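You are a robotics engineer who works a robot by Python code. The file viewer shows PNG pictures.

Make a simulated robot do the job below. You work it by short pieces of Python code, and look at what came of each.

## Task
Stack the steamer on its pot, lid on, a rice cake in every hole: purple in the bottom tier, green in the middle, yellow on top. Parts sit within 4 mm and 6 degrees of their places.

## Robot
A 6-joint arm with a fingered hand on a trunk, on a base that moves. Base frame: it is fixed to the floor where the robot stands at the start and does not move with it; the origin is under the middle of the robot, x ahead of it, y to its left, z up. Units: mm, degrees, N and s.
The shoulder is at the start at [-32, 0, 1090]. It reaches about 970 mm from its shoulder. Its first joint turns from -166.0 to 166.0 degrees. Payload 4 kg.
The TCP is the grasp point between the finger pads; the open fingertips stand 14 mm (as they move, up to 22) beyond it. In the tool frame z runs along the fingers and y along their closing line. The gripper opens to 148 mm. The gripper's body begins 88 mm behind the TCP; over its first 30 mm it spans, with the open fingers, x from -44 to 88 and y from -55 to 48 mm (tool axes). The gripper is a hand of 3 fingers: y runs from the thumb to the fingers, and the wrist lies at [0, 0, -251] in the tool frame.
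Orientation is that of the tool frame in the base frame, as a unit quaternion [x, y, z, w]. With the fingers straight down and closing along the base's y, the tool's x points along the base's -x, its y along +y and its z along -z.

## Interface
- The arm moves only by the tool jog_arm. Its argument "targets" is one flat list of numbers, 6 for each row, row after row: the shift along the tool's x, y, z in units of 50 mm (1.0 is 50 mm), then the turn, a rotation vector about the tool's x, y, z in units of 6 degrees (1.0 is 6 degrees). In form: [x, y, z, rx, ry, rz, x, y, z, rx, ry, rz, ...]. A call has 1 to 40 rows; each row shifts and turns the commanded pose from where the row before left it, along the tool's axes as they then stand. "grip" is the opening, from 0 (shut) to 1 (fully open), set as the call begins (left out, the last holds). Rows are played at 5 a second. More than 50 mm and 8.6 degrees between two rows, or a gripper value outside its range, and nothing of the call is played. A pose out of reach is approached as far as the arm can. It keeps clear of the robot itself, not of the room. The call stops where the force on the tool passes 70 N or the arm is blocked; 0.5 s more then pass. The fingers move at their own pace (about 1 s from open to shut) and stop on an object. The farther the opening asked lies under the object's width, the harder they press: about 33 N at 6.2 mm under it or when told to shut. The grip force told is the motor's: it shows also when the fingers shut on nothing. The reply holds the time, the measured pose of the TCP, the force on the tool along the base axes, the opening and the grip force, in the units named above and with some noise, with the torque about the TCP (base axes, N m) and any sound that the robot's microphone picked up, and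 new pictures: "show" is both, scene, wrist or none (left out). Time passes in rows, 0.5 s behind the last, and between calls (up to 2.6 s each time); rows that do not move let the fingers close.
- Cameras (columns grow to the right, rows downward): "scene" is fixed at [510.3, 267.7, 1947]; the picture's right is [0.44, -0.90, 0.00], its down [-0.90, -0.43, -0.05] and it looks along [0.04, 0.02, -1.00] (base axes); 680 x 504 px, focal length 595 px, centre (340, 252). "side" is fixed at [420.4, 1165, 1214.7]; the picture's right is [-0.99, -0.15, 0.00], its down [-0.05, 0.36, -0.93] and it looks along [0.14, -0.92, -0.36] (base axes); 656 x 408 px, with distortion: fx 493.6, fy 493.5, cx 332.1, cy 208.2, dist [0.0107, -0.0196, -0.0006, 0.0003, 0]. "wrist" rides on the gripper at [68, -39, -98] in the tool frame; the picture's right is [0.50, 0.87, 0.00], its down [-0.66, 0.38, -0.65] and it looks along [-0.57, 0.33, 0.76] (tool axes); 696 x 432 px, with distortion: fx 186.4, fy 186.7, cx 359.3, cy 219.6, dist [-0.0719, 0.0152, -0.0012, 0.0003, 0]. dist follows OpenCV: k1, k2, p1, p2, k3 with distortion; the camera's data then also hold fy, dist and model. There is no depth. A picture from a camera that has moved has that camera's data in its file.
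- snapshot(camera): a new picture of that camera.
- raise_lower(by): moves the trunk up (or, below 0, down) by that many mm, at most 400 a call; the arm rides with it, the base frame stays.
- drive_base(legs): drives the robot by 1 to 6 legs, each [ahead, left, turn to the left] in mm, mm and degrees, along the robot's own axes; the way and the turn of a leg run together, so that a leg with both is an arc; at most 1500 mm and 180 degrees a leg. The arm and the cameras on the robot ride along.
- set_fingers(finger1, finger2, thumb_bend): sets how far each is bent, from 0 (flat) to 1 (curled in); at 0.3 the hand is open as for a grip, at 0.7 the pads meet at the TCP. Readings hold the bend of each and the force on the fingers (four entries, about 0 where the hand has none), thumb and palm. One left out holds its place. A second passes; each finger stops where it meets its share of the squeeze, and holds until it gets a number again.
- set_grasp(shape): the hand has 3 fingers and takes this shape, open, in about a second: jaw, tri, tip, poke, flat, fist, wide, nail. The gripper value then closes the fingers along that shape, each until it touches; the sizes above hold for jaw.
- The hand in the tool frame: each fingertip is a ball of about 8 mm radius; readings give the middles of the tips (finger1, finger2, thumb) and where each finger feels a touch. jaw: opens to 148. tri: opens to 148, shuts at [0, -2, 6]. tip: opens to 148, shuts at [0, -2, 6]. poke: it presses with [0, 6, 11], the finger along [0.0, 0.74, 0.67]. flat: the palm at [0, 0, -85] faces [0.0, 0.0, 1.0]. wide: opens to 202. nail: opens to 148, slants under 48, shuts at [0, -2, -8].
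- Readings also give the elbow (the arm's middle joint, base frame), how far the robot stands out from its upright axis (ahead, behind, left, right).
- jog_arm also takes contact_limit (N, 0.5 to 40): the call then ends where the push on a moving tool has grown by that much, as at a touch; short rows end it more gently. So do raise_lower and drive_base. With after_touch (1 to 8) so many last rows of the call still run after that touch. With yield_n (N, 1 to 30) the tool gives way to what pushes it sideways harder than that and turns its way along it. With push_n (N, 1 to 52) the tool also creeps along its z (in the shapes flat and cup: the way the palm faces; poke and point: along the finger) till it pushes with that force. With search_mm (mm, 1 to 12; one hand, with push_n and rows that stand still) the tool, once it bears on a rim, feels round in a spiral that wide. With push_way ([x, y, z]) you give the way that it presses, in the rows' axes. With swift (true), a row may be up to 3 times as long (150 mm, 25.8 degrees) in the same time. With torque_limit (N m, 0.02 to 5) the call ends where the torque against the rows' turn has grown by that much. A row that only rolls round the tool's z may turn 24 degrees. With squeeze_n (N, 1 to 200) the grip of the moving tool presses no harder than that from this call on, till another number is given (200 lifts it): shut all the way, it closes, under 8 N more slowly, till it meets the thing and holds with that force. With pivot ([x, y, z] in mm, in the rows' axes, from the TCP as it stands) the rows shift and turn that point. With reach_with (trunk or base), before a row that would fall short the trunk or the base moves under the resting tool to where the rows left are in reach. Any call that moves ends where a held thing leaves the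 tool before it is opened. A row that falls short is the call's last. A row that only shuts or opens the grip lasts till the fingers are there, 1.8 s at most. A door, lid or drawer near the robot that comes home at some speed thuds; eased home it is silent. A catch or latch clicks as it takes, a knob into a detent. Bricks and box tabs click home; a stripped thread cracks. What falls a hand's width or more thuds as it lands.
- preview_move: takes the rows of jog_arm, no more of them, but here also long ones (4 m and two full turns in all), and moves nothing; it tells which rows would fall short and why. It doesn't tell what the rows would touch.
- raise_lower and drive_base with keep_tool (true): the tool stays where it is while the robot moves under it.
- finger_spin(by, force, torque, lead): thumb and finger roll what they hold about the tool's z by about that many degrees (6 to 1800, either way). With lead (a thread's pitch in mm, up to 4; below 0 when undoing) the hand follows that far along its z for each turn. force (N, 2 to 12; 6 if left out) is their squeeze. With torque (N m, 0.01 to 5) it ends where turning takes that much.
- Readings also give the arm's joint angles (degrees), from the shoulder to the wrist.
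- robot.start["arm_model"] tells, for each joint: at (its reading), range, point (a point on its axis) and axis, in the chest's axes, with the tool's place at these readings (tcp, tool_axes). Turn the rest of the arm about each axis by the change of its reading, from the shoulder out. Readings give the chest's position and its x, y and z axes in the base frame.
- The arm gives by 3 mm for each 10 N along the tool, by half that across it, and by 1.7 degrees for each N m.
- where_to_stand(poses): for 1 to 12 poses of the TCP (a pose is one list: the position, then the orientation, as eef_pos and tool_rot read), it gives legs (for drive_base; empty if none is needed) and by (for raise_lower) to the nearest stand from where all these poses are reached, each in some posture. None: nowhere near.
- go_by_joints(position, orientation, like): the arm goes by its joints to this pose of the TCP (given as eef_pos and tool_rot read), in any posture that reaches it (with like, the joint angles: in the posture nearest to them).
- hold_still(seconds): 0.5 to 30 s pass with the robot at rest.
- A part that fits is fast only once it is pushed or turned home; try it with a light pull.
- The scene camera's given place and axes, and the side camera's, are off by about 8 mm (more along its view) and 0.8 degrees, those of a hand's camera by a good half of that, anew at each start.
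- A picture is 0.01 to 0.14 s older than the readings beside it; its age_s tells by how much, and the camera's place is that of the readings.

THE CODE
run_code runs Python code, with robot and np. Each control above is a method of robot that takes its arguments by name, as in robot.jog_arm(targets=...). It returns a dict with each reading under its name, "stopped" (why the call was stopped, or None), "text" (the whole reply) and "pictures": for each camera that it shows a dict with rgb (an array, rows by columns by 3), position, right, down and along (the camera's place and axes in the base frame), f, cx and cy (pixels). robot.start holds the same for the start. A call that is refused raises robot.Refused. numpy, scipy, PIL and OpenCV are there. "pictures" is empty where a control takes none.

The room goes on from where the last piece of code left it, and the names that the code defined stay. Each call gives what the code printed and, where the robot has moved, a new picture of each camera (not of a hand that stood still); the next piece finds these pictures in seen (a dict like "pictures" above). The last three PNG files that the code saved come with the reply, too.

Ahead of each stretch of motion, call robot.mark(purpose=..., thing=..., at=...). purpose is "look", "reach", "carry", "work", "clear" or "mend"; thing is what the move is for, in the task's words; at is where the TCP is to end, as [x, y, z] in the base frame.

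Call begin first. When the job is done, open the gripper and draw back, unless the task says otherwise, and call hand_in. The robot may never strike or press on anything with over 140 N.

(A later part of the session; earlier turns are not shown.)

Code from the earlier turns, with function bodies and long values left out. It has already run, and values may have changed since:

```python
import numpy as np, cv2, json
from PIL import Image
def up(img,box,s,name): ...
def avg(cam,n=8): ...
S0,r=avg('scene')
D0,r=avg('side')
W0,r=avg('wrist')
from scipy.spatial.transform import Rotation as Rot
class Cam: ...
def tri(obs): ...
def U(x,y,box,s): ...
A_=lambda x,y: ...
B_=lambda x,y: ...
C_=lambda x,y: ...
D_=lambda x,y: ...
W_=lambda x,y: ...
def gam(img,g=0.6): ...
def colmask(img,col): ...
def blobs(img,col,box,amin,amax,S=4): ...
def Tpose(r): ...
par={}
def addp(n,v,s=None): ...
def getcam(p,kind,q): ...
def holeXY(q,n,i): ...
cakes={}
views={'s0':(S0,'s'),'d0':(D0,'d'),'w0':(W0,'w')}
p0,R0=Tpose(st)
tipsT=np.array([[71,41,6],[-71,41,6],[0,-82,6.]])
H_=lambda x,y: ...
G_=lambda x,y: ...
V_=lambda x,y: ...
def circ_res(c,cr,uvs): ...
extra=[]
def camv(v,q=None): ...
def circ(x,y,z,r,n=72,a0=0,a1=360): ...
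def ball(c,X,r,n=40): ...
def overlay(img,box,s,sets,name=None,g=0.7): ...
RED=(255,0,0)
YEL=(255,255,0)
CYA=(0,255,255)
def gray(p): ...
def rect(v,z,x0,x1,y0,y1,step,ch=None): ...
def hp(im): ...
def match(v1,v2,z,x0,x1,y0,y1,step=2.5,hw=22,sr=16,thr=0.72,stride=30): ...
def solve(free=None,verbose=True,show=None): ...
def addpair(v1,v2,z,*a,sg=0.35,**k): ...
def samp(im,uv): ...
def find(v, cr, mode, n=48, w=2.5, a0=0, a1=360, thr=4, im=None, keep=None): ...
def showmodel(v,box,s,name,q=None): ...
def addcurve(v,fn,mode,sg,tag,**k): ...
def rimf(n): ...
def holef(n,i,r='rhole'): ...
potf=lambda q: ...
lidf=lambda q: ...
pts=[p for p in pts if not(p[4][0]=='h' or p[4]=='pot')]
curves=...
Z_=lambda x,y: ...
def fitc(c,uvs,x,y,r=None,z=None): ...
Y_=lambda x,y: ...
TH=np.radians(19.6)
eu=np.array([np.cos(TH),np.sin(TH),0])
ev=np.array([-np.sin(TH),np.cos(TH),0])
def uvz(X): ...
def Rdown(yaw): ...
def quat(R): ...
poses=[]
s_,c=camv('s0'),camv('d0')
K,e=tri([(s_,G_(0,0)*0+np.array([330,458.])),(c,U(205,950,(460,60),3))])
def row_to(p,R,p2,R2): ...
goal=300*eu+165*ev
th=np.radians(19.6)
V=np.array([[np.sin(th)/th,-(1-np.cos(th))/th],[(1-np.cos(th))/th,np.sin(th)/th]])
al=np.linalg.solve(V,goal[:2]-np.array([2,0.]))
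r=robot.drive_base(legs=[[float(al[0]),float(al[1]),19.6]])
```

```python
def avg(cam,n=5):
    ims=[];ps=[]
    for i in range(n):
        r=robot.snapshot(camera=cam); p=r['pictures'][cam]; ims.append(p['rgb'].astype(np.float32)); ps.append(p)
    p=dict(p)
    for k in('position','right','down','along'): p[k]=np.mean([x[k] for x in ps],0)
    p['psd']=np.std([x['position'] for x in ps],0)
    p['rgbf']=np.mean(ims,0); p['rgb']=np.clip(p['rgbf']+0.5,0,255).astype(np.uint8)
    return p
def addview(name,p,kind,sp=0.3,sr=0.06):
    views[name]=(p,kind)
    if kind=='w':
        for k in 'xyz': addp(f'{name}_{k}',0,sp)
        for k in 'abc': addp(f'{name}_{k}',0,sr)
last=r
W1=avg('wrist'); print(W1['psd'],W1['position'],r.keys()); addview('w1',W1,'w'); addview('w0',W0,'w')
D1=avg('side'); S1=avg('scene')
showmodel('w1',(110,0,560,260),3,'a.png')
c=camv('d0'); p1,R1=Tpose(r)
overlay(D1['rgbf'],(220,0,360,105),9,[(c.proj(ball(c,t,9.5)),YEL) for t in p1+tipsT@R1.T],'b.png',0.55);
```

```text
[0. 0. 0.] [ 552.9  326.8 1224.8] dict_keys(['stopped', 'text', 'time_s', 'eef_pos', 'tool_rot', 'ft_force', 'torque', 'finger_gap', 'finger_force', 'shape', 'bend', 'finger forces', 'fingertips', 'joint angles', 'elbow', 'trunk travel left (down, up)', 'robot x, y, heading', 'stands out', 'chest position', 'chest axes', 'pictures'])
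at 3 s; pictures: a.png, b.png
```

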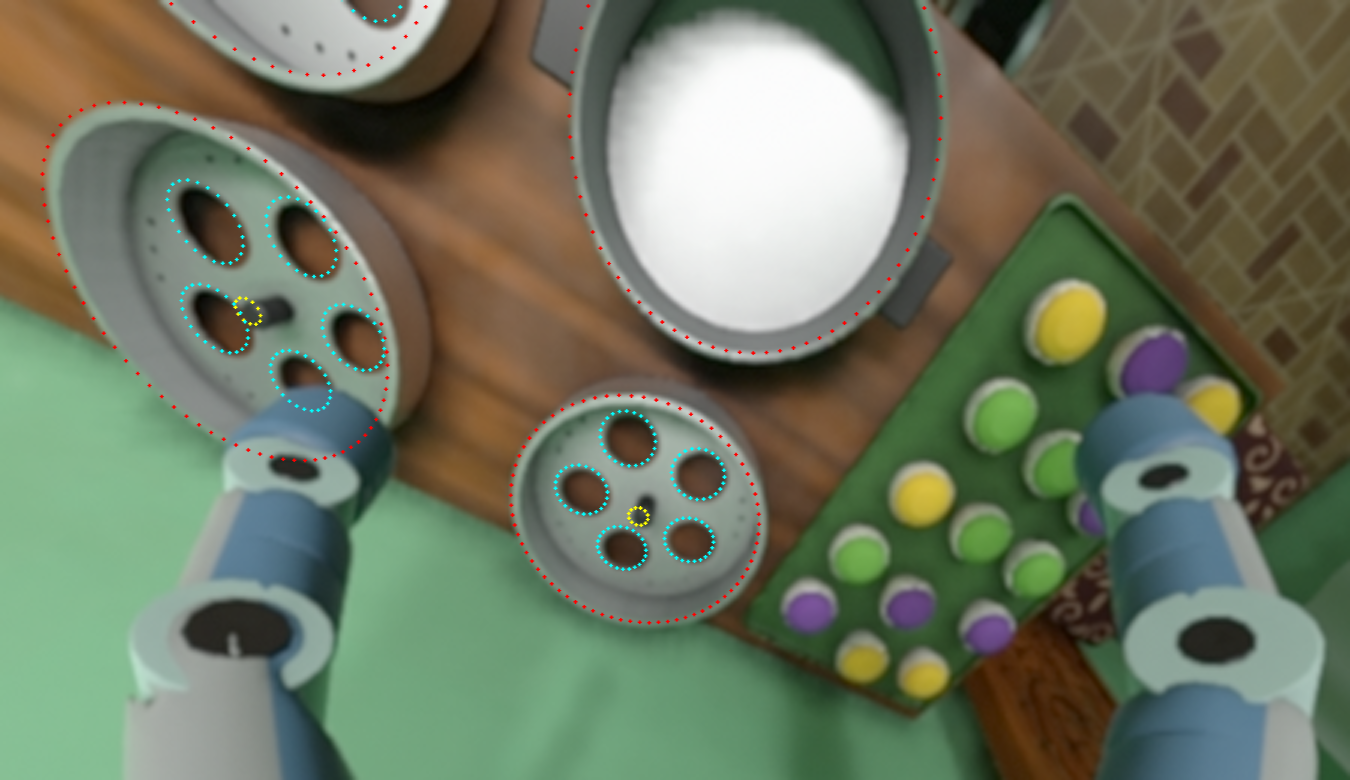

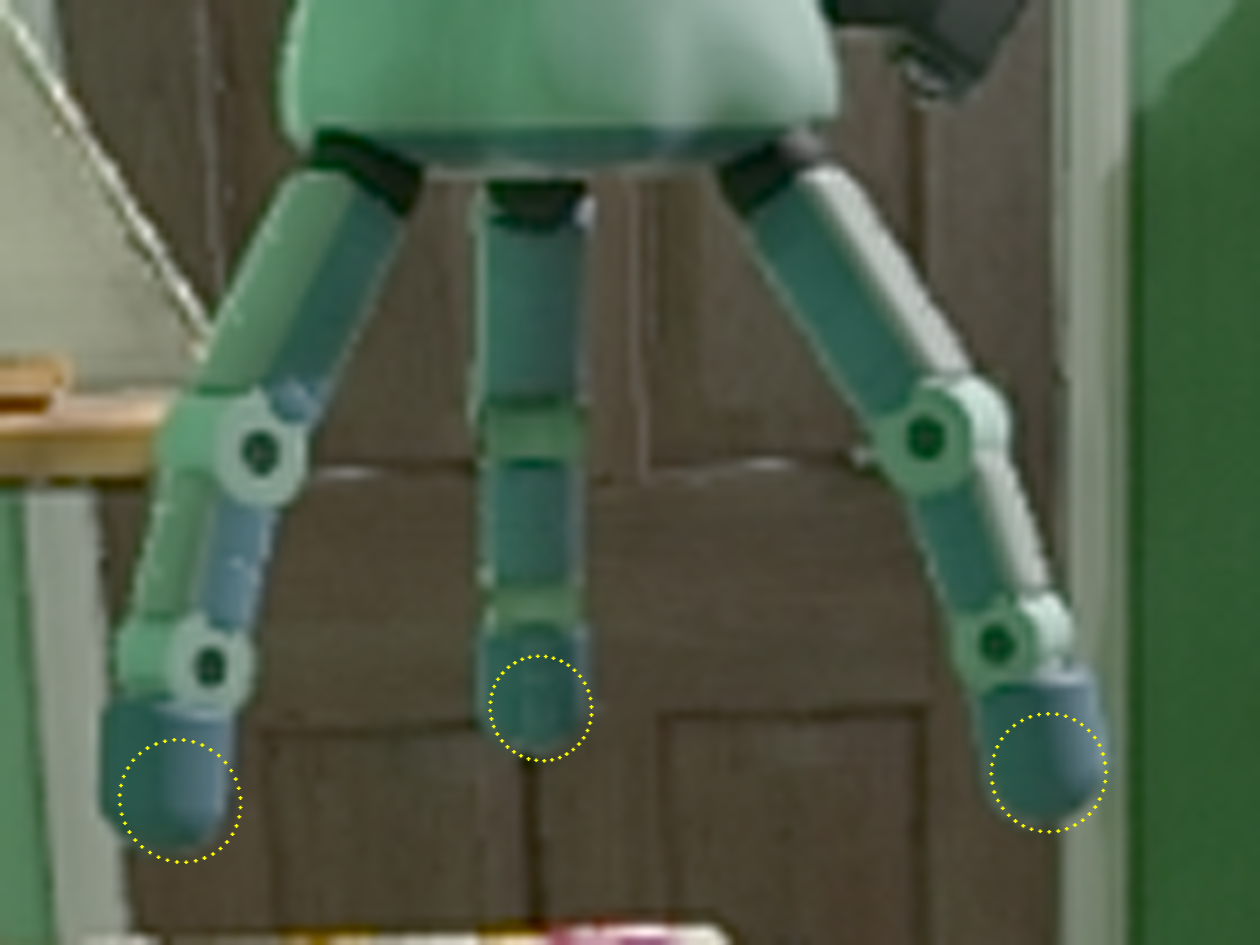

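```python
views['d1']=(D1,'d')
pts=[p for p in pts if p[4]!='tip']
for n,v,s in [('j2r',66.5,3),('j2z',-45.7,3),('j3r',78.4,3),('j3z',-13.5,3),('jw',9,1.5),('tipdz',-1.5,0.8)]: addp(n,v,s)
def fing(k):
    a=np.radians([30,150,270][k]); e=np.array([np.cos(a),np.sin(a),0]); return e,np.array([-e[1],e[0],0])
def dotf(pose,k,j,side):
    p,R=pose; e,n=fing(k)
    return lambda q:p+R@(e*q[f'j{j}r']+np.array([0,0,q[f'j{j}z']])+side*n*q['jw'])
def tipf(pose,k):
    p,R=pose; return lambda q:p+R@(tipsT[k]+np.array([0,0,q['tipdz']]))
E_=lambda x,y:U(x,y,(220,0),9)
for v,pose,d,tp in [('d0',(p0,R0),[H_(900,432),H_(945,610),H_(337,433),H_(277,611)],[H_(981,714),H_(233,710),H_(598,666)]),
                 ('d1',(p1,R1),[E_(926,438),E_(996,645),E_(261,453),E_(211,666)],[E_(1047,763),E_(166,786),E_(534,698)])]:
    for (k,j,side),uv in zip([(0,2,1),(0,3,1),(1,2,-1),(1,3,-1)],d): pts.append((v,dotf(pose,k,j,side),uv,0.25,'dot'))
    for k,uv in enumerate(tp): pts.append((v,tipf(pose,k),uv,0.5,'tip'))
for k,uv in [(0,G_(190,640)),(1,G_(410,163))]: pts.append(('s0',tipf((p0,R0),k),uv,0.7,'tip'))
addp('jw2',9,1.5); addp('jw3',9,1.5)
def dotw(pose,k,j,side):
    p,R=pose; e,n=fing(k)
    return lambda q:p+R@(e*q[f'j{j}r']+np.array([0,0,q[f'j{j}z']])+side*n*q[f'jw{j}'])
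extra.append((lambda q:[(q['jw2']+q['jw3'])/2-q['jw']],0.3,'jw'))
O_=lambda x,y,k:U(x-500*k,y,[(165,115),(305,230),(455,115)][k],5)
for (k,j,side),uv in [((2,3,1),O_(216,205,0)),((2,2,1),O_(121,472,0)),((0,3,-1),O_(1214,218,2)),((0,2,-1),O_(1302,492,2))]:
    pts.append(('w0',dotw((p0,R0),k,j,side),uv,1.0,'wdot'))
c=camv('w1')
for col in 'pgy':
    for uv,a in blobs(W1['rgbf'],col,(360,80,540,245),80,700):
        n=min([n for n in cakes if n[0]==col],key=lambda n:np.linalg.norm(c.proj([par[n+'x'],par[n+'y'],835])-uv))
        if n in('p0','p1','p2','g0','g1','g2','g4','y0','y1','y2','y3'): pts.append(('w1',lambda q,n=n:[q[n+'x'],q[n+'y'],q['zcake']],uv,0.5,n))
nof=lambda X,uv:~(((uv[:,0]<245)&(uv[:,0]>175)&(uv[:,1]>125))|((uv[:,0]>465)&(uv[:,1]>125)))
base_curves=list(curves)
for it,w in enumerate((6,3,2)):
    curves=list(base_curves)
    for n in 'ABC': addcurve('w1',rimf(n),'ridge',0.8,'rim'+n,thr=1.0,w=w,n=40,keep=nof)
    addcurve('w1',potf,'ridge',0.8,'pot',thr=1.0,w=w,n=48)
    for i in range(5): addcurve('w1',holef('A',i,'rholew'),+1,0.6,'holeA',n=12,w=min(w,3),thr=6)
    o,t=solve(verbose=it==2)
def report(o,t,th=0.9):
    for a,b in zip(o,t):
        if np.sqrt((a**2).mean())>th: print(b,len(a),round(np.sqrt((a**2).mean())*b[2],2), a*b[2] if len(a)<3 else '')
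report(o,t); print({k:round(v,2) for k,v in par.items() if '_' in k})
showmodel('w1',(110,0,560,260),3,'a.png')
```

```text
cost 139.5 1367
s0=-3.2±1.2 s1=0.22±1.39 s2=-14.7±2.7 s3=-0.69±0.07 s4=0.38±0.07 s5=0.33±0.07 sf=-0.05±0.17 d0=6.0±1.0 d1=-0.47±1.12 d2=15.0±2.7 d3=-0.42±0.05 d4=0.15±0.07 d5=-0.33±0.06 df=-0.34±0.29 w0=2.48±0.37 w1=-1.45±0.82 w2=6.3±0.8 w3=-0.13±0.08 w4=-0.41±0.09 w5=0.53±0.08 wf=0.08±0.10 Ax=730.1±0.4 Ay=425.3±0.9 Bx=812.6±0.6 By=179.3±0.8 Cx=618.7±0.5 Cy=102.4±0.6 Px=539.5±0.4 Py=323.4±0.7 Lx=749.1±0.8 Ly=-86.7±0.8 zrim=858.2±0.9 zfl=819.6±0.9 zpost=846.5±1.1 rrim=87.1±0.2 rring=47.0±0.1 rhole=19.5±0.1 zpot=874.3±0.8 rpot=86.4±0.2 zknob=853.2±1.4 zlid=810.1±1.1 rlid=88.7±0.2 zcake=835.0±1.2 dzcake=0.33±0.99 Aa=21.9±0.2 Ba=41.5±0.2 Ca=-2.35±0.20 Adr=-0.08±0.15 Adz=-0.07±0.18 Bdr=0.04±0.15 Bdz=-0.12±0.19 Cdr=0.04±0.15 Cdz=0.23±0.22 rholew=18.1±0.1 rknob=16.5±0.3 j2r=67.2±0.4 j2z=-46.7±0.8 j3r=78.9±0.4 j3z=-14.7±0.8 jw=9.8±0.6 tipdz=-1.26±0.74 jw2=10.1±0.7 jw3=9.3±0.7
('d0', 'p1', 0.5) 2 0.56 [-0.04 -0.79]
('d0', 'y3', 0.5) 2 0.47 [-0.36  0.56]
('w0', 'knob', 0.5) 2 0.5 [0.01 0.71]
('d0', 'dot', 0.25) 2 0.24 [-0.03 -0.33]
('d0', 'tip', 0.5) 2 0.52 [-0.71 -0.22]
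('d1', 'tip', 0.5) 2 0.93 [-1.32 -0.07]
('s0', 'tip', 0.7) 2 0.73 [ 0.84 -0.61]
('s0', 'tip', 0.7) 2 1.33 [1.11 1.51]
('w0', 'wdot', 1.0) 2 1.34 [ 1.78 -0.64]
('d0', 'rimC', 0.6) 38 0.56 
('w0', 'holeA', 0.5) 11 0.49 
{'w1_x': np.float64(-0.22), 'w1_y': np.float64(-0.13), 'w1_z': np.float64(0.24), 'w1_a': np.float64(-0.05), 'w1_b': np.float64(0.01), 'w1_c': np.float64(-0.04), 'w0_x': np.float64(0.26), 'w0_y': np.float64(0.07), 'w0_z': np.float64(-0.26), 'w0_a': np.float64(0.04), 'w0_b': np.float64(-0.01), 'w0_c': np.float64(0.05)}
at 3 s; pictures: a.png
```

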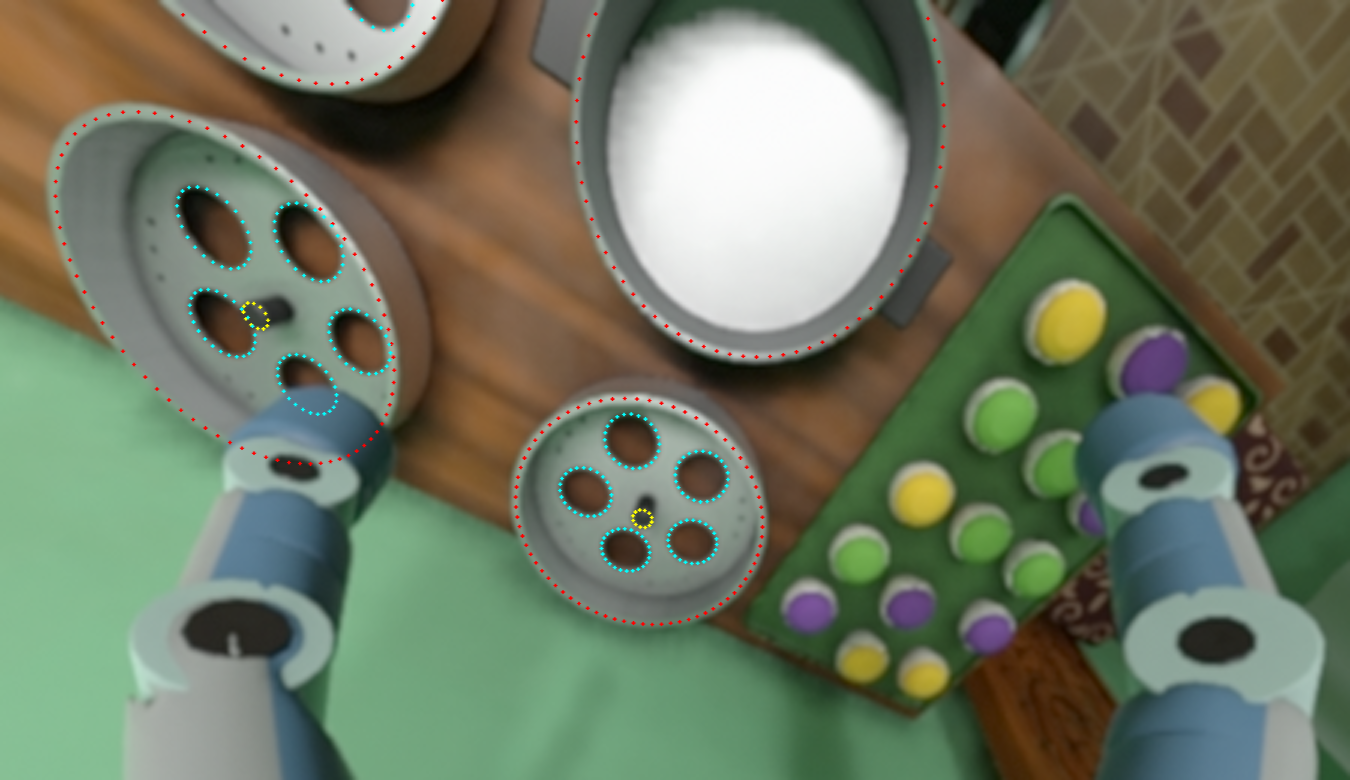

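```python
from scipy.spatial.transform import Slerp
def yaw_of(R): return np.degrees(np.arctan2(-R[1,0],-R[0,0]))
def rounded(wps,rad):
    # polyline with rounded corners, densely sampled
    W=[np.array(w,float) for w in wps]; out=[W[0]]
    rads=rad if hasattr(rad,'__len__') else [rad]*len(W)
    for i in range(1,len(W)-1):
        a,b,c=W[i-1],W[i],W[i+1]; la,lc=np.linalg.norm(b-a),np.linalg.norm(c-b)
        ra=min(rads[i-1],la*(0.5 if i>1 else 0.95)); rc=min(rads[i-1],lc*(0.5 if i<len(W)-2 else 0.95))
        s=b+(a-b)/la*ra; e=b+(c-b)/lc*rc
        for t in np.linspace(0,1,25): out.append((1-t)**2*s+2*t*(1-t)*b+t*t*e)
    out.append(W[-1]); return np.array(out)
def plan(p,R,wps,R2,rad=40,vmax=46,acc=16,v0=9,v1=6,rot=(0,1),dec=None):
    path=rounded([p]+list(wps),rad); s=np.r_[0,np.cumsum(np.linalg.norm(np.diff(path,axis=0),axis=1))]; L=s[-1]
    rv=Rot.from_matrix(R.T@R2).as_rotvec(); ang=np.degrees(np.linalg.norm(rv)); dec=dec or acc
    g=np.linspace(0,L,600); v=np.minimum(vmax,np.minimum(np.sqrt(v0**2*0.3+2*acc*g),np.sqrt(v1**2*0.3+2*dec*(L-g))))
    a,b=(rot[0]*L,rot[1]*L) if rot[1]<=1 and rot[1]>0 else (rot[0],L+rot[1])
    u=np.clip((g-a)/max(b-a,1e-6),0,1); fr=0.5*u+0.5*(3*u*u-2*u**3); df=np.gradient(fr,g)*ang
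    v=np.minimum(v,8.0/np.maximum(df,1e-6))
    T=np.r_[0,np.cumsum(np.diff(g)/(0.5*(v[1:]+v[:-1])))]; n=max(1,int(np.ceil(T[-1])))
    gs=np.interp(np.linspace(0,T[-1],n+1)[1:],T,g)
    return [(np.array([np.interp(x,s,path[:,k]) for k in range(3)]),R@Rot.from_rotvec(rv*np.interp(x,g,fr)).as_matrix()) for x in gs]
def rows_of(p,R,poses):
    rows=[]
    for p2,R2 in poses: rows+=row_to(p,R,p2,R2); p,R=p2,R2
    return [float(x) for x in rows]
def brief(r):
    p,R=Tpose(r); tips=np.array(r['fingertips'])
    print(f"t={r['time_s']} pos={p} yaw={yaw_of(R):.1f} tilt={R[:2,2]*57.3} F={r['ft_force']} T={r['torque']} gap={r['finger_gap']} fF={r['finger_force']} ff={r['finger forces']} tips r={np.hypot(tips[:,0],tips[:,1])} z={tips[:,2]} stop={r['stopped']}")
    known=('time_s','eef_pos','tool_rot','ft_force','torque','finger_gap','finger_force','shape','bend','finger forces','fingertips','joint angles','elbow','trunk travel','robot x','stands out','chest')
    for l in r['text'].split('\n'):
        if not l.startswith(known): print('   >',l)
cmd=None
def go(wps,R2=None,grip=None,still=0,src='meas',kw={},**k):
    global last,cmd
    p,R=Tpose(last) if (src=='meas' or cmd is None) else cmd
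    R2=R if R2 is None else R2
    poses=plan(p,R,wps,R2,**k); rows=rows_of(p,R,poses)+[0.0]*6*still
    a=dict(targets=rows,**kw)
    if grip is not None: a['grip']=float(grip)
    last=robot.jog_arm(**a); cmd=None if last['stopped'] else (np.array(wps[-1],float),R2)
    print(len(poses),'rows; err',Tpose(last)[0]-np.array(wps[-1])); brief(last); return last
robot.mark(purpose='reach',thing='bottom tier of the steamer',at=[par['Ax'],par['Ay'],842])
A=np.array([par['Ax'],par['Ay'],0])
go([A+[0,0,960],A+[0,0,895]],Rdown(20),grip=52/148,rad=60,still=1)
print(last['text'])
W2=avg('wrist'); D2=avg('side'); r2=last
addview('w2',W2,'w'); views['d2']=(D2,'d')
showmodel('w2',(150,20,570,400),3,'a.png')
up(gam(D2['rgbf'],0.55),(150,110,290,270),7,'b.png')
```

```text
9 rows; err [1.31 0.37 0.4 ]
t=5.3 pos=[731.4 425.7 895.4] yaw=19.8 tilt=[-0.02  0.11] F=[0.2, 0.2, 0.9] T=[0.02, 0.01, -0.02] gap=50.4 fF=0.1 ff=[0.0, 0.0, 0.1, 0.0, 0.0, 0.0] tips r=[33.44 33.15 32.6 ] z=[5.7 6.2 5.9] stop=None
   > joints allow a turn about the tool's z of: [260.0, -80.0]
time_s: 5.3
eef_pos: [731.4, 425.7, 895.4]
tool_rot: [-0.172, 0.985, 0.001, 0.0]
ft_force: [0.2, 0.2, 0.9]
torque: [0.02, 0.01, -0.02]
finger_gap: 50.4
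finger_force: 0.1
shape: jaw
bend: [0.57, 0.57, 0.56]
finger forces: [0.0, 0.0, 0.1, 0.0, 0.0, 0.0]
fingertips: [[29.2, 16.3, 5.7], [-29.2, 15.7, 6.2], [-0.4, -32.6, 5.9]]
joint angles: [1.2, 32.9, 0.0, 88.6, 0.3, 49.4, -91.4]
elbow: [456.4, 334.7, 1342.8]
joints allow a turn about the tool's z of: [260.0, -80.0]
trunk travel left (down, up): [-242.0, 75.0]
robot x, y, heading: [225.9, 257.0, 19.7]
stands out: [600.0, 296.0, 332.0, 260.0]
chest position: [167.3, 235.7, 1094.1]
chest axes: [[0.9286, 0.335, -0.1595], [-0.3393, 0.9407, 0.0], [0.1501, 0.0541, 0.9872]]
at 5 s; pictures: scene, wrist, side, a.png, b.png
```

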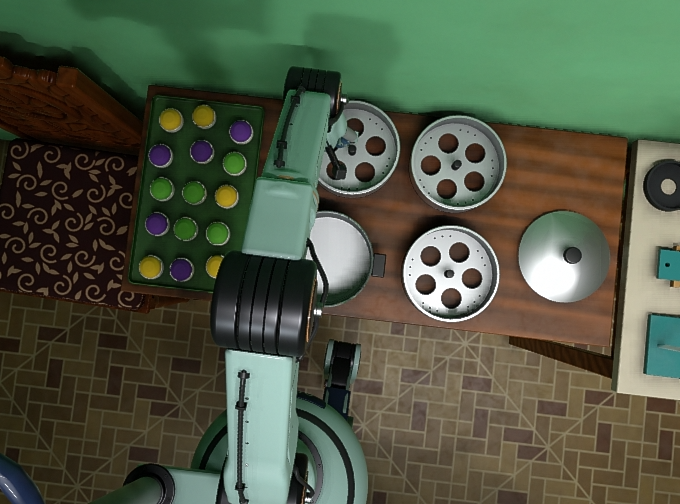

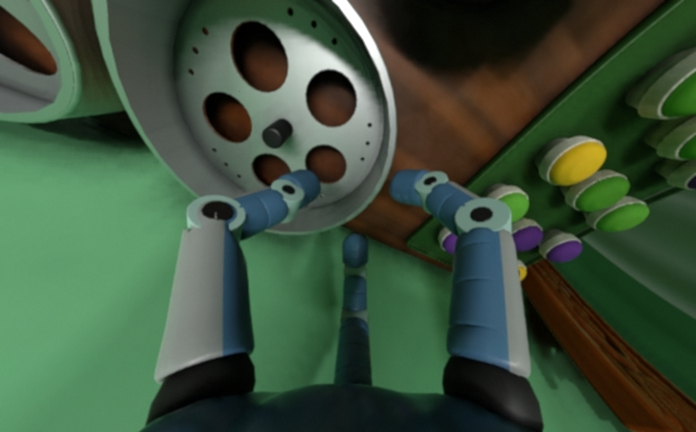

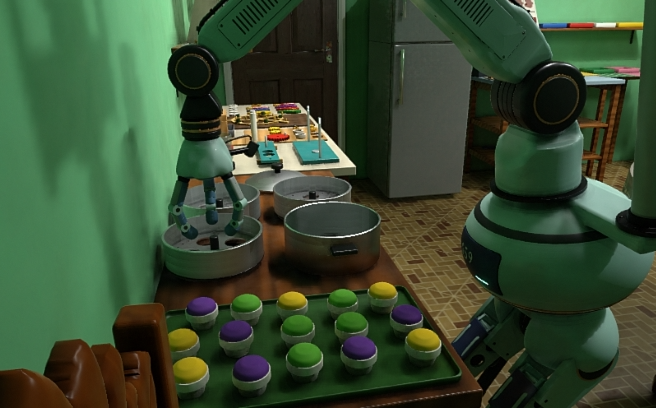

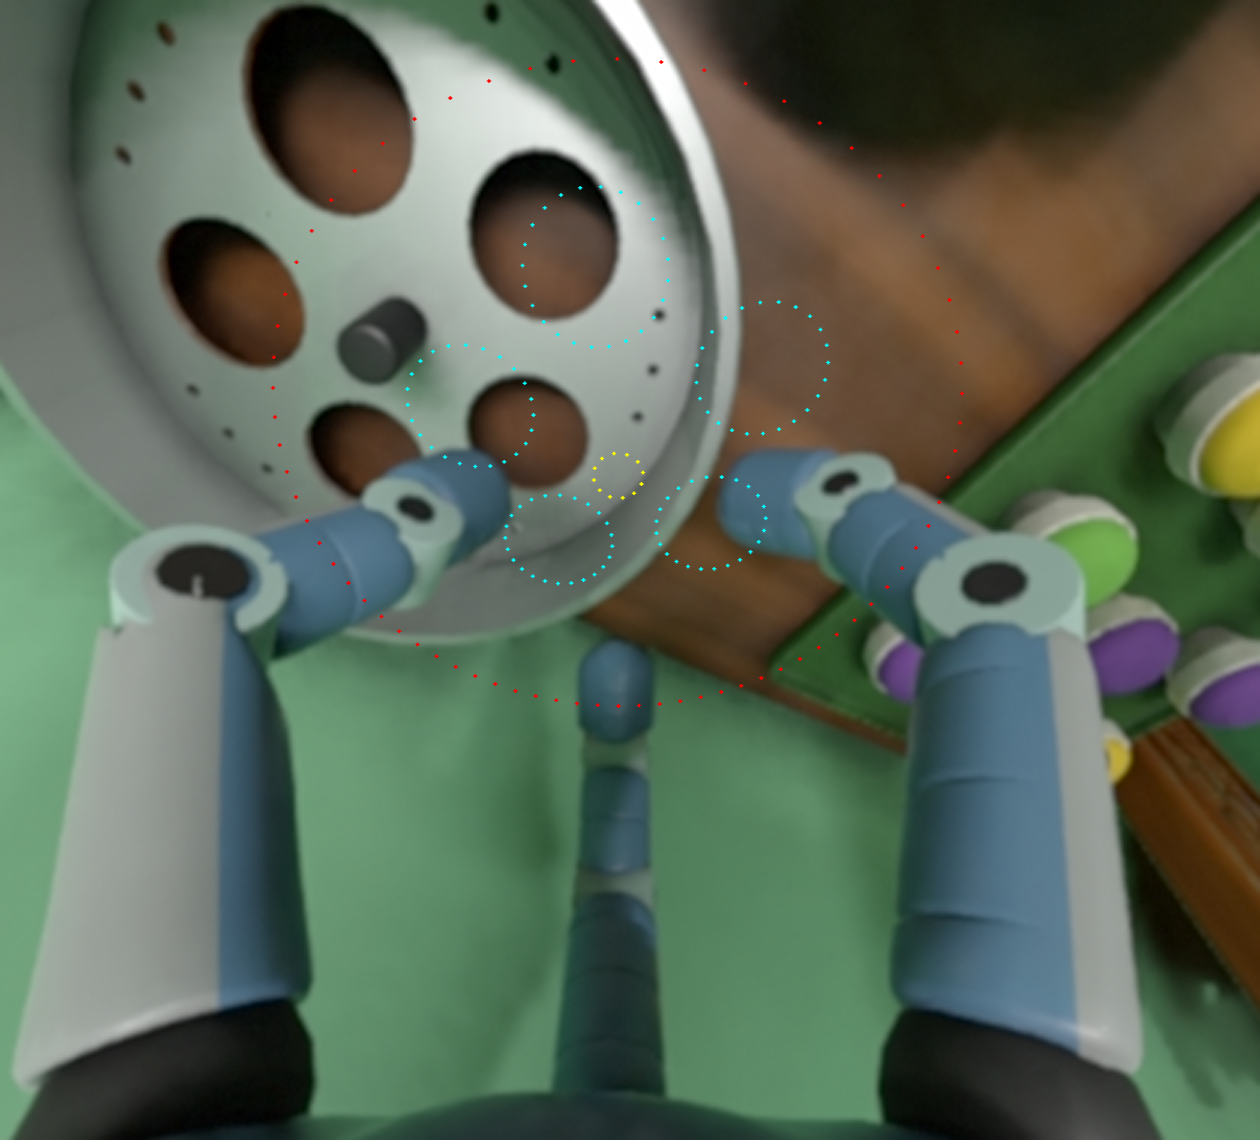

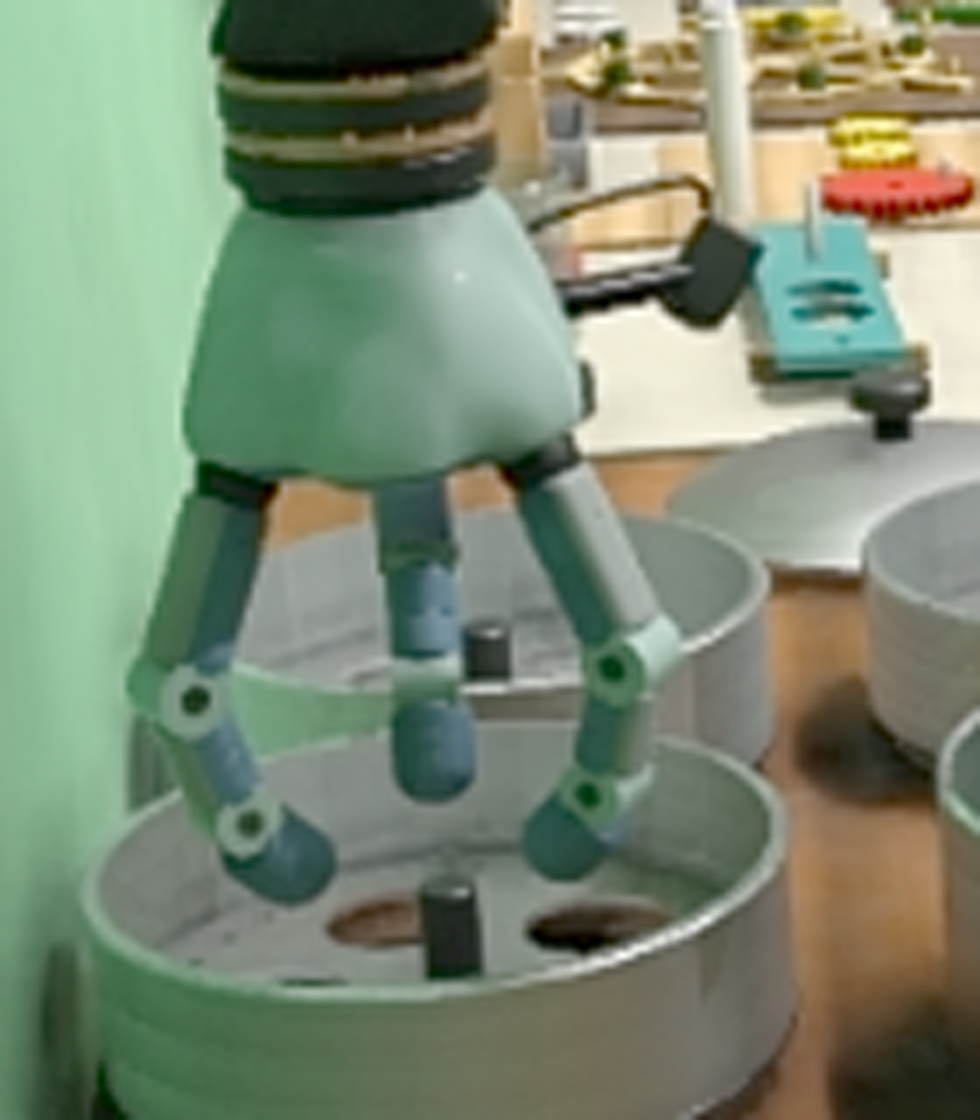

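```python
S2=avg('scene'); views['s2']=(S2,'s')
dif=np.abs(S2['rgbf']-S0['rgbf']).mean(2)
Image.fromarray(cv2.resize(np.clip(dif[60:350,110:640]*4,0,255).astype(np.uint8),None,fx=2.5,fy=2.5)).save('b.png')
c=camv('w2'); M_=lambda x,y:U(x,y,(150,20),3)
print(c.atz(M_(367,355),846.5)); X=c.atz(np.array([M_(545,235),M_(528,431),M_(233,292),M_(329,110)]),819.6); print(X)
X0=c.atz(M_(367,355),846.5); ang=np.degrees(np.arctan2((X-X0)[:,1],(X-X0)[:,0])); print(ang,ang%72)
addp('Ex',X0[0]);addp('Ey',X0[1]);addp('Ea',np.median(ang%72)); addp('Edr',0,0.1); addp('Edz',0,0.1)
def fingermask(v,pose,J,rad=13):
    c=camv(v); p,R=pose; H,Wd=views[v][0]['rgb'].shape[:2]; m=np.zeros((H,Wd),np.uint8)
    for k in range(3):
        e,n=fing(k); P=[p+R@(e*r_+[0,0,z_]) for r_,z_ in J]
        for a,b in zip(P[:-1],P[1:]):
            for t in np.linspace(0,1,8):
                X=a+(b-a)*t
                if ((X-c.pos)@c.R.T)[2]>rad+3: cv2.fillConvexPoly(m,np.round(c.proj(ball(c,X,rad,16))).astype(np.int32),1)
    return lambda X,uv:(m[np.clip(uv[:,1].astype(int),0,H-1),np.clip(uv[:,0].astype(int),0,Wd-1)]==0)&((uv[:,1]<370) if v[0]=='w' else True)
p2,R2=Tpose(r2); kp=fingermask('w2',(p2,R2),[(40,-90),(61,-43),(49,-8),(33,6)])
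N_=lambda x,y:U(x,y,(150,110),7)
for n,v in dict(k2r=61,k2z=-43,k3r=49,k3z=-8).items(): addp(n,v,5)
def dotg(pose,k,j,side,pre):
    p,R=pose; e,n=fing(k)
    return lambda q:p+R@(e*q[f'{pre}{j}r']+np.array([0,0,q[f'{pre}{j}z']])+side*n*q[f'jw{j}'])
for (k,j,side),uv in zip([(0,2,1),(0,3,1),(1,2,-1),(1,3,-1)],[N_(611,667),N_(589,794),N_(196,699),N_(251,822)]): pts.append(('d2',dotg((p2,R2),k,j,side,'k'),uv,0.3,'dot'))
for (k,j,side),uv in [((2,3,1),M_(415,509)),((2,2,1),M_(203,571)),((0,3,-1),M_(840,483)),((0,2,-1),M_(994,582))]: pts.append(('w2',dotg((p2,R2),k,j,side,'k'),uv,1.0,'wdot'))
pts.append(('d2',lambda q:[q['Ex'],q['Ey'],q['zpost']],N_(447,884),0.5,'postE'))
pts.append(('w2',lambda q:[q['Ex'],q['Ey'],q['zpost']],M_(367,355),1.0,'postE'))
base_curves=list(curves); addp('rholen',18.8,2)
for it,w in enumerate((6,3,2)):
    curves=list(base_curves)
    for i in range(5): addcurve('w2',holef('E',i,'rholen'),+1,0.8,'holeE',n=20,w=w,thr=6,keep=kp)
    if it>0:
        addcurve('w2',rimf('E'),'ridge',1.5,'rimE',thr=0.6,w=4,n=48,keep=kp)
        addcurve('s2',rimf('E'),'ridge',0.6,'rimE',thr=1.5,w=2,n=40,keep=lambda X,uv:uv[:,0]>355)
        addcurve('d2',rimf('E'),'ridge',0.6,'rimE',thr=1.5,w=2,n=40,keep=lambda X,uv:uv[:,1]>232)
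        for i in range(5): addcurve('s2',holef('E',i),+1,0.5,'holeE',n=12,w=1.5,thr=10,keep=lambda X,uv:uv[:,0]>360)
    o,t=solve(verbose=it==2)
report(o,t,1.0)
q=par;c=camv('w2')
overlay(W2['rgbf'],(150,0,570,300),3,[(c.proj(circ(*rimf('E')(q))),RED),(c.proj(circ(q['Ex'],q['Ey'],q['zpost'],7,20)),YEL),(c.proj(circ(q['Ex'],q['Ey'],q['zfl'],7,20)),YEL),(c.proj(circ(q['Ex'],q['Ey'],q['zfl'],85)),YEL)]+[(c.proj(circ(*holef('E',i,'rholen')(q),24)),CYA) for i in range(5)],'a.png');
```

```text
[756.25 360.   846.5 ]
[[709.3  370.63 819.6 ]
 [751.5  405.89 819.6 ]
 [785.17 323.04 819.6 ]
 [729.84 318.86 819.6 ]]
[ 167.24   95.92  -51.96 -122.7 ] [23.24 23.92 20.04 21.3 ]
cost 224.3 1531
s0=-3.4±1.1 s1=-0.36±1.22 s2=-14.8±2.2 s3=-0.70±0.06 s4=0.32±0.07 s5=0.21±0.06 sf=-0.04±0.15 d0=4.3±0.9 d1=0.04±1.09 d2=17.4±2.7 d3=-0.47±0.05 d4=0.11±0.05 d5=-0.51±0.05 df=-0.51±0.31 w0=2.57±0.30 w1=-1.09±0.68 w2=7.3±0.7 w3=-0.10±0.08 w4=-0.26±0.08 w5=0.50±0.07 wf=-0.04±0.10 Ax=731.5±0.4 Ay=424.3±0.6 Bx=813.5±0.4 By=178.2±0.6 Cx=619.5±0.4 Cy=101.8±0.5 Px=540.8±0.3 Py=323.0±0.4 Lx=749.5±0.6 Ly=-87.6±0.7 zrim=858.7±0.8 zfl=820.0±0.9 zpost=846.2±1.1 rrim=87.0±0.1 rring=46.9±0.1 rhole=19.5±0.1 zpot=874.3±0.8 rpot=86.4±0.1 zknob=853.9±1.4 zlid=810.9±1.1 rlid=88.7±0.2 zcake=835.0±1.2 dzcake=0.32±0.98 Aa=21.8±0.2 Ba=41.4±0.2 Ca=-2.47±0.20 Adr=-0.05±0.14 Adz=-0.17±0.20 Bdr=0.09±0.15 Bdz=-0.06±0.18 Cdr=0.08±0.15 Cdz=0.10±0.18 rholew=18.1±0.1 rknob=16.5±0.3 j2r=66.7±0.3 j2z=-46.5±0.8 j3r=78.6±0.3 j3z=-14.5±0.8 jw=8.9±0.5 tipdz=-1.24±0.73 jw2=9.5±0.5 jw3=8.2±0.6 Ex=756.4±0.3 Ey=360.7±0.4 Ea=21.8±0.2 Edr=-0.03±0.10 Edz=0.03±0.10 k2r=58.2±0.3 k2z=-42.7±0.9 k3r=48.0±0.5 k3z=-9.8±0.9 rholen=19.5±0.1
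('w0', 'knob', 0.5) 2 0.51 [-0.03  0.71]
('d0', 'tip', 0.5) 2 0.56 [-0.66 -0.42]
('d1', 'dot', 0.25) 2 0.32 [0.43 0.15]
('d1', 'dot', 0.25) 2 0.45 [0.62 0.13]
('d1', 'tip', 0.5) 2 0.64 [-0.88 -0.17]
('d1', 'tip', 0.5) 2 0.64 [0.8  0.41]
('s0', 'tip', 0.7) 2 1.37 [0.82 1.76]
('w0', 'wdot', 1.0) 2 1.16 [1.62 0.23]
('d2', 'dot', 0.3) 2 0.49 [-0.69  0.01]
('d2', 'dot', 0.3) 2 0.31 [-0.44 -0.01]
('w2', 'wdot', 1.0) 2 10.23 [-10.79  -9.64]
('w2', 'wdot', 1.0) 2 1.4 [-1.91  0.54]
('d2', 'postE', 0.5) 2 1.3 [-0.24 -1.82]
('w2', 'rimE', 1.5) 29 1.74 
('s2', 'rimE', 0.6) 13 0.91 
('d2', 'rimE', 0.6) 6 1.08
at 5 s; pictures: b.png, a.png
```

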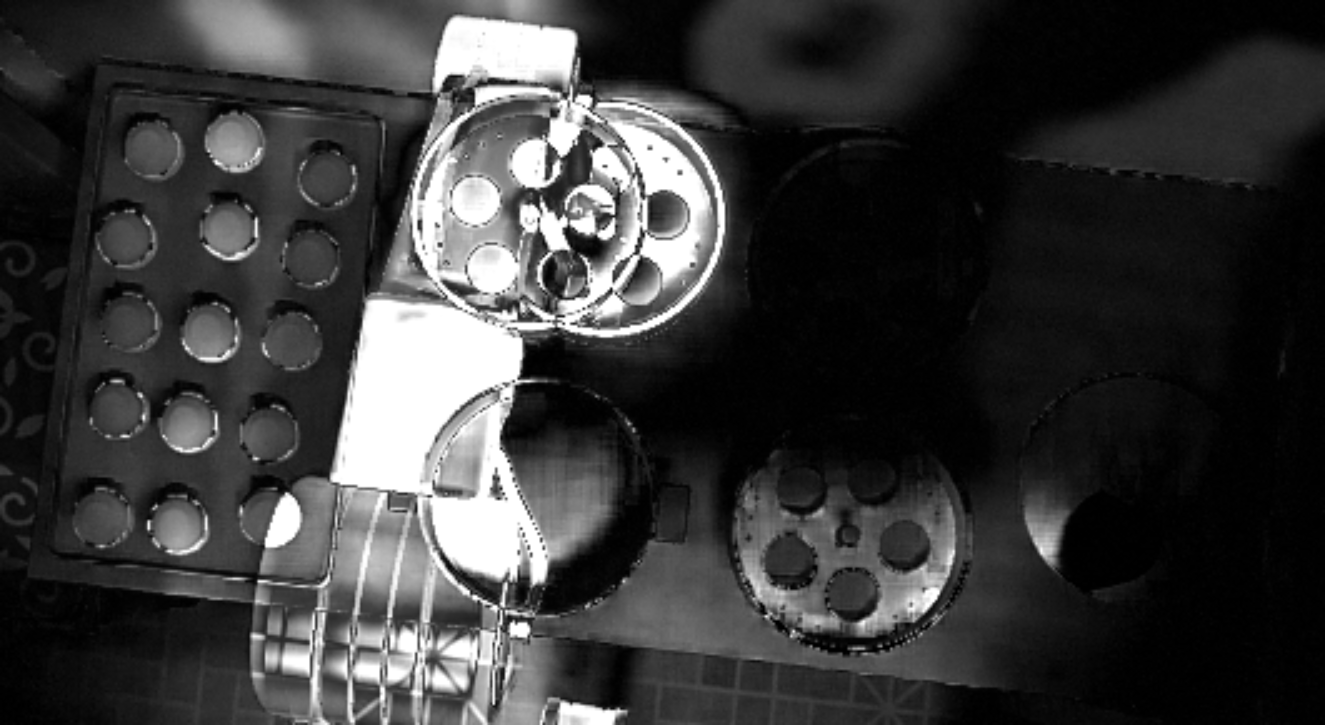

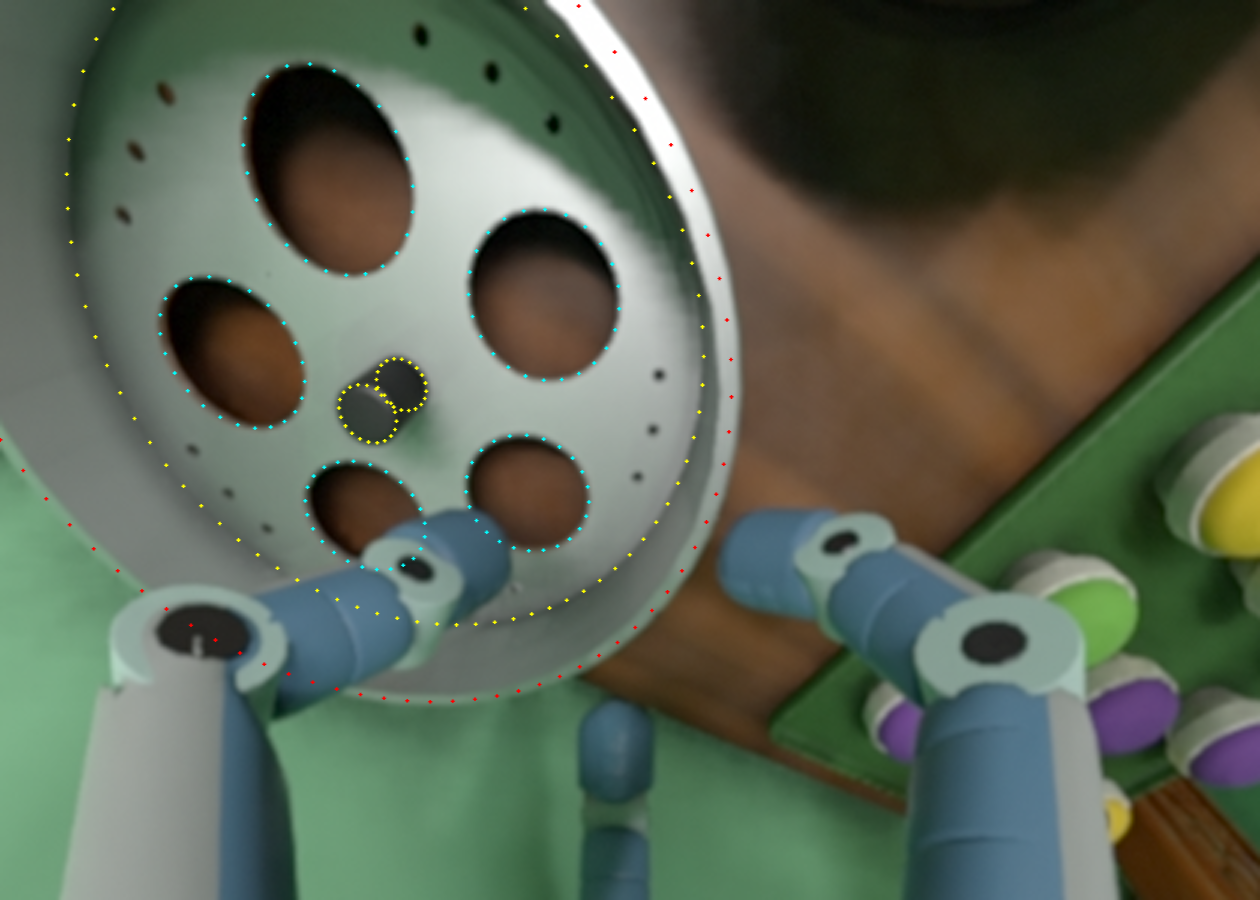

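```python
pts=[p for p in pts if not(p[0]=='w2' and p[4]=='wdot' and abs(p[2][0]-M_(415,509)[0])<0.1)]
c=camv('w2')
for k,side,uv,j in [(2,1,M_(415,509),3),(2,1,M_(203,571),2),(0,-1,M_(840,483),3),(0,-1,M_(994,582),2)]:
    e,n=fing(k); o_=R2.T@(c.pos-p2); d=R2.T@c.ray(uv); tt=(side*par[f'jw{j}']-o_@n)/(d@n); X=o_+tt*d; print(k,j,X@e,X[2])
E=np.array([par['Ex'],par['Ey'],0])
robot.mark(purpose='reach',thing='bottom tier of the steamer',at=[E[0],E[1],840])
go([E+[0,0,890],E+[0,0,840]],Rdown(20),grip=36/148,rad=25,acc=10,dec=6,v1=4,still=1)
```

```text
2 3 41.28569858095343 -13.36967859243201
2 2 58.492110737041614 -42.538245224382145
0 3 48.861636660372746 -10.020467147141545
0 2 57.9584975182446 -42.746493496617745
7 rows; err [ 0.67 -0.17  0.6 ]
t=7.2 pos=[757.1 360.5 840.6] yaw=20.3 tilt=[ 0.17 -0.32] F=[0.6, 0.5, -0.3] T=[-0.01, 0.0, 0.01] gap=36.1 fF=0.0 ff=[0.0, 0.1, 0.0, 0.0, 0.0, 0.1] tips r=[24.46 25.69 25.6 ] z=[5.6 6.4 5.9] stop=None
   > joints allow a turn about the tool's z of: [270.0, -70.0]
at 7 s; pictures: scene, wrist, side
```

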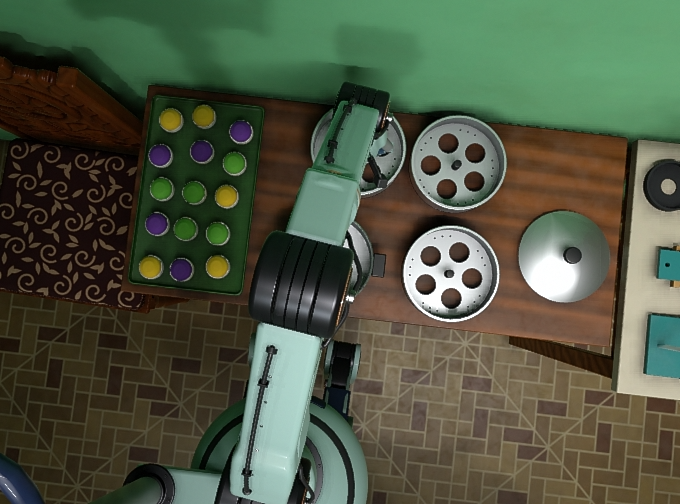

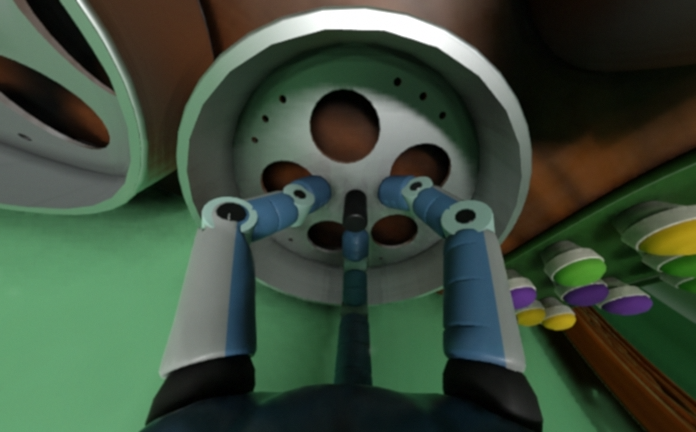

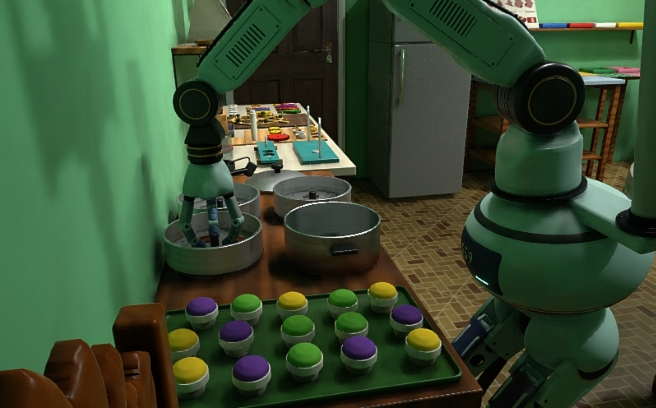

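```python
W3=avg('wrist'); r3=last; addview('w3',W3,'w'); p3,R3=Tpose(r3)
curves=[c_ for c_ in curves if not(c_[4]=='rimE' and c_[0] in('w2','d2'))]
kp=fingermask('w3',(p3,R3),[(40,-90),(56,-42),(39,-9),(25,6)])
base_curves=list(curves)
for it,w in enumerate((4,2)):
    curves=list(base_curves)
    for i in range(5): addcurve('w3',holef('E',i,'rholen'),+1,0.8,'holeE',n=24,w=w,thr=6,keep=kp)
    o,t=solve(verbose=it==1)
print({k:round(v,2) for k,v in par.items() if 'w3_' in k or 'w2_' in k})
q=par;c=camv('w3')
overlay(W3['rgbf'],(170,0,540,310),4,[(c.proj(circ(q['Ex'],q['Ey'],q['zrim'],85)),RED),(c.proj(circ(q['Ex'],q['Ey'],q['zrim'],89)),RED),(c.proj(circ(q['Ex'],q['Ey'],q['zpost'],7,20)),YEL),(c.proj(circ(q['Ex'],q['Ey'],q['zfl'],7,20)),YEL),(c.proj(circ(q['Ex'],q['Ey'],q['zfl'],85)),YEL)]+[(c.proj(circ(*holef('E',i,'rholen')(q),24)),CYA) for i in range(5)],'a.png');
print(p3[:2]-[q['Ex'],q['Ey']])
if np.linalg.norm(p3[:2]-[q['Ex'],q['Ey']])<2.5:
    last=robot.jog_arm(targets=[0.0]*6,grip=0.0,squeeze_n=25); brief(last)
```

```text
cost 200.3 1575
s0=-4.2±1.1 s1=0.69±1.17 s2=-16.3±2.2 s3=-0.76±0.06 s4=0.28±0.06 s5=0.26±0.06 sf=0.08±0.16 d0=4.9±0.9 d1=-0.21±1.10 d2=17.9±2.9 d3=-0.44±0.06 d4=0.15±0.06 d5=-0.50±0.05 df=-0.66±0.33 w0=2.76±0.28 w1=-1.61±0.67 w2=6.7±0.7 w3=0.01±0.07 w4=-0.27±0.07 w5=0.57±0.07 wf=0.05±0.10 Ax=731.6±0.4 Ay=424.7±0.6 Bx=813.9±0.4 By=178.5±0.6 Cx=619.7±0.4 Cy=101.9±0.5 Px=540.8±0.3 Py=323.1±0.4 Lx=749.9±0.6 Ly=-87.5±0.7 zrim=858.6±0.8 zfl=820.0±0.9 zpost=846.1±1.1 rrim=87.0±0.2 rring=46.9±0.1 rhole=19.5±0.1 zpot=874.2±0.8 rpot=86.4±0.1 zknob=853.8±1.4 zlid=810.9±1.1 rlid=88.8±0.2 zcake=835.0±1.2 dzcake=0.25±0.97 Aa=21.8±0.2 Ba=41.4±0.2 Ca=-2.44±0.20 Adr=-0.01±0.15 Adz=-0.08±0.18 Bdr=0.14±0.16 Bdz=-0.01±0.17 Cdr=0.12±0.16 Cdz=0.12±0.19 rholew=18.2±0.1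 rknob=16.6±0.3 j2r=67.0±0.3 j2z=-46.6±0.8 j3r=78.8±0.3 j3z=-14.6±0.8 jw=9.4±0.5 tipdz=-1.29±0.72 jw2=9.8±0.5 jw3=8.9±0.5 Ex=756.6±0.4 Ey=361.0±0.4 Ea=22.0±0.1 Edr=-0.06±0.11 Edz=-0.00±0.10 k2r=58.3±0.3 k2z=-42.8±0.9 k3r=49.0±0.5 k3z=-10.1±0.9 rholen=19.6±0.1
{'w2_x': np.float64(0.19), 'w2_y': np.float64(0.47), 'w2_z': np.float64(-0.24), 'w2_a': np.float64(0.07), 'w2_b': np.float64(-0.04), 'w2_c': np.float64(0.03), 'w3_x': np.float64(-0.5), 'w3_y': np.float64(-0.19), 'w3_z': np.float64(0.07), 'w3_a': np.float64(0.03), 'w3_b': np.float64(-0.0), 'w3_c': np.float64(-0.01)}
[ 0.52 -0.49]
t=8.9 pos=[757.1 360.7 840.3] yaw=20.4 tilt=[ 0.17 -0.32] F=[-0.2, -0.4, 0.0] T=[0.04, 0.01, -0.01] gap=10.8 fF=17.1 ff=[17.0, 16.0, 0.1, 0.1, 15.9, 0.0] tips r=[12.81 11.55 13.54] z=[5.8 5.5 4.8] stop=None
   > mean force: [-0.12, 0.18, 0.2]
   > touch: [[6.9, 3.7, 5.9], [-6.0, 3.9, 6.1], [-0.1, -8.4, 5.3]]
   > joints allow a turn about the tool's z of: [270.0, -70.0]
at 9 s; pictures: scene, wrist, side, a.png
```

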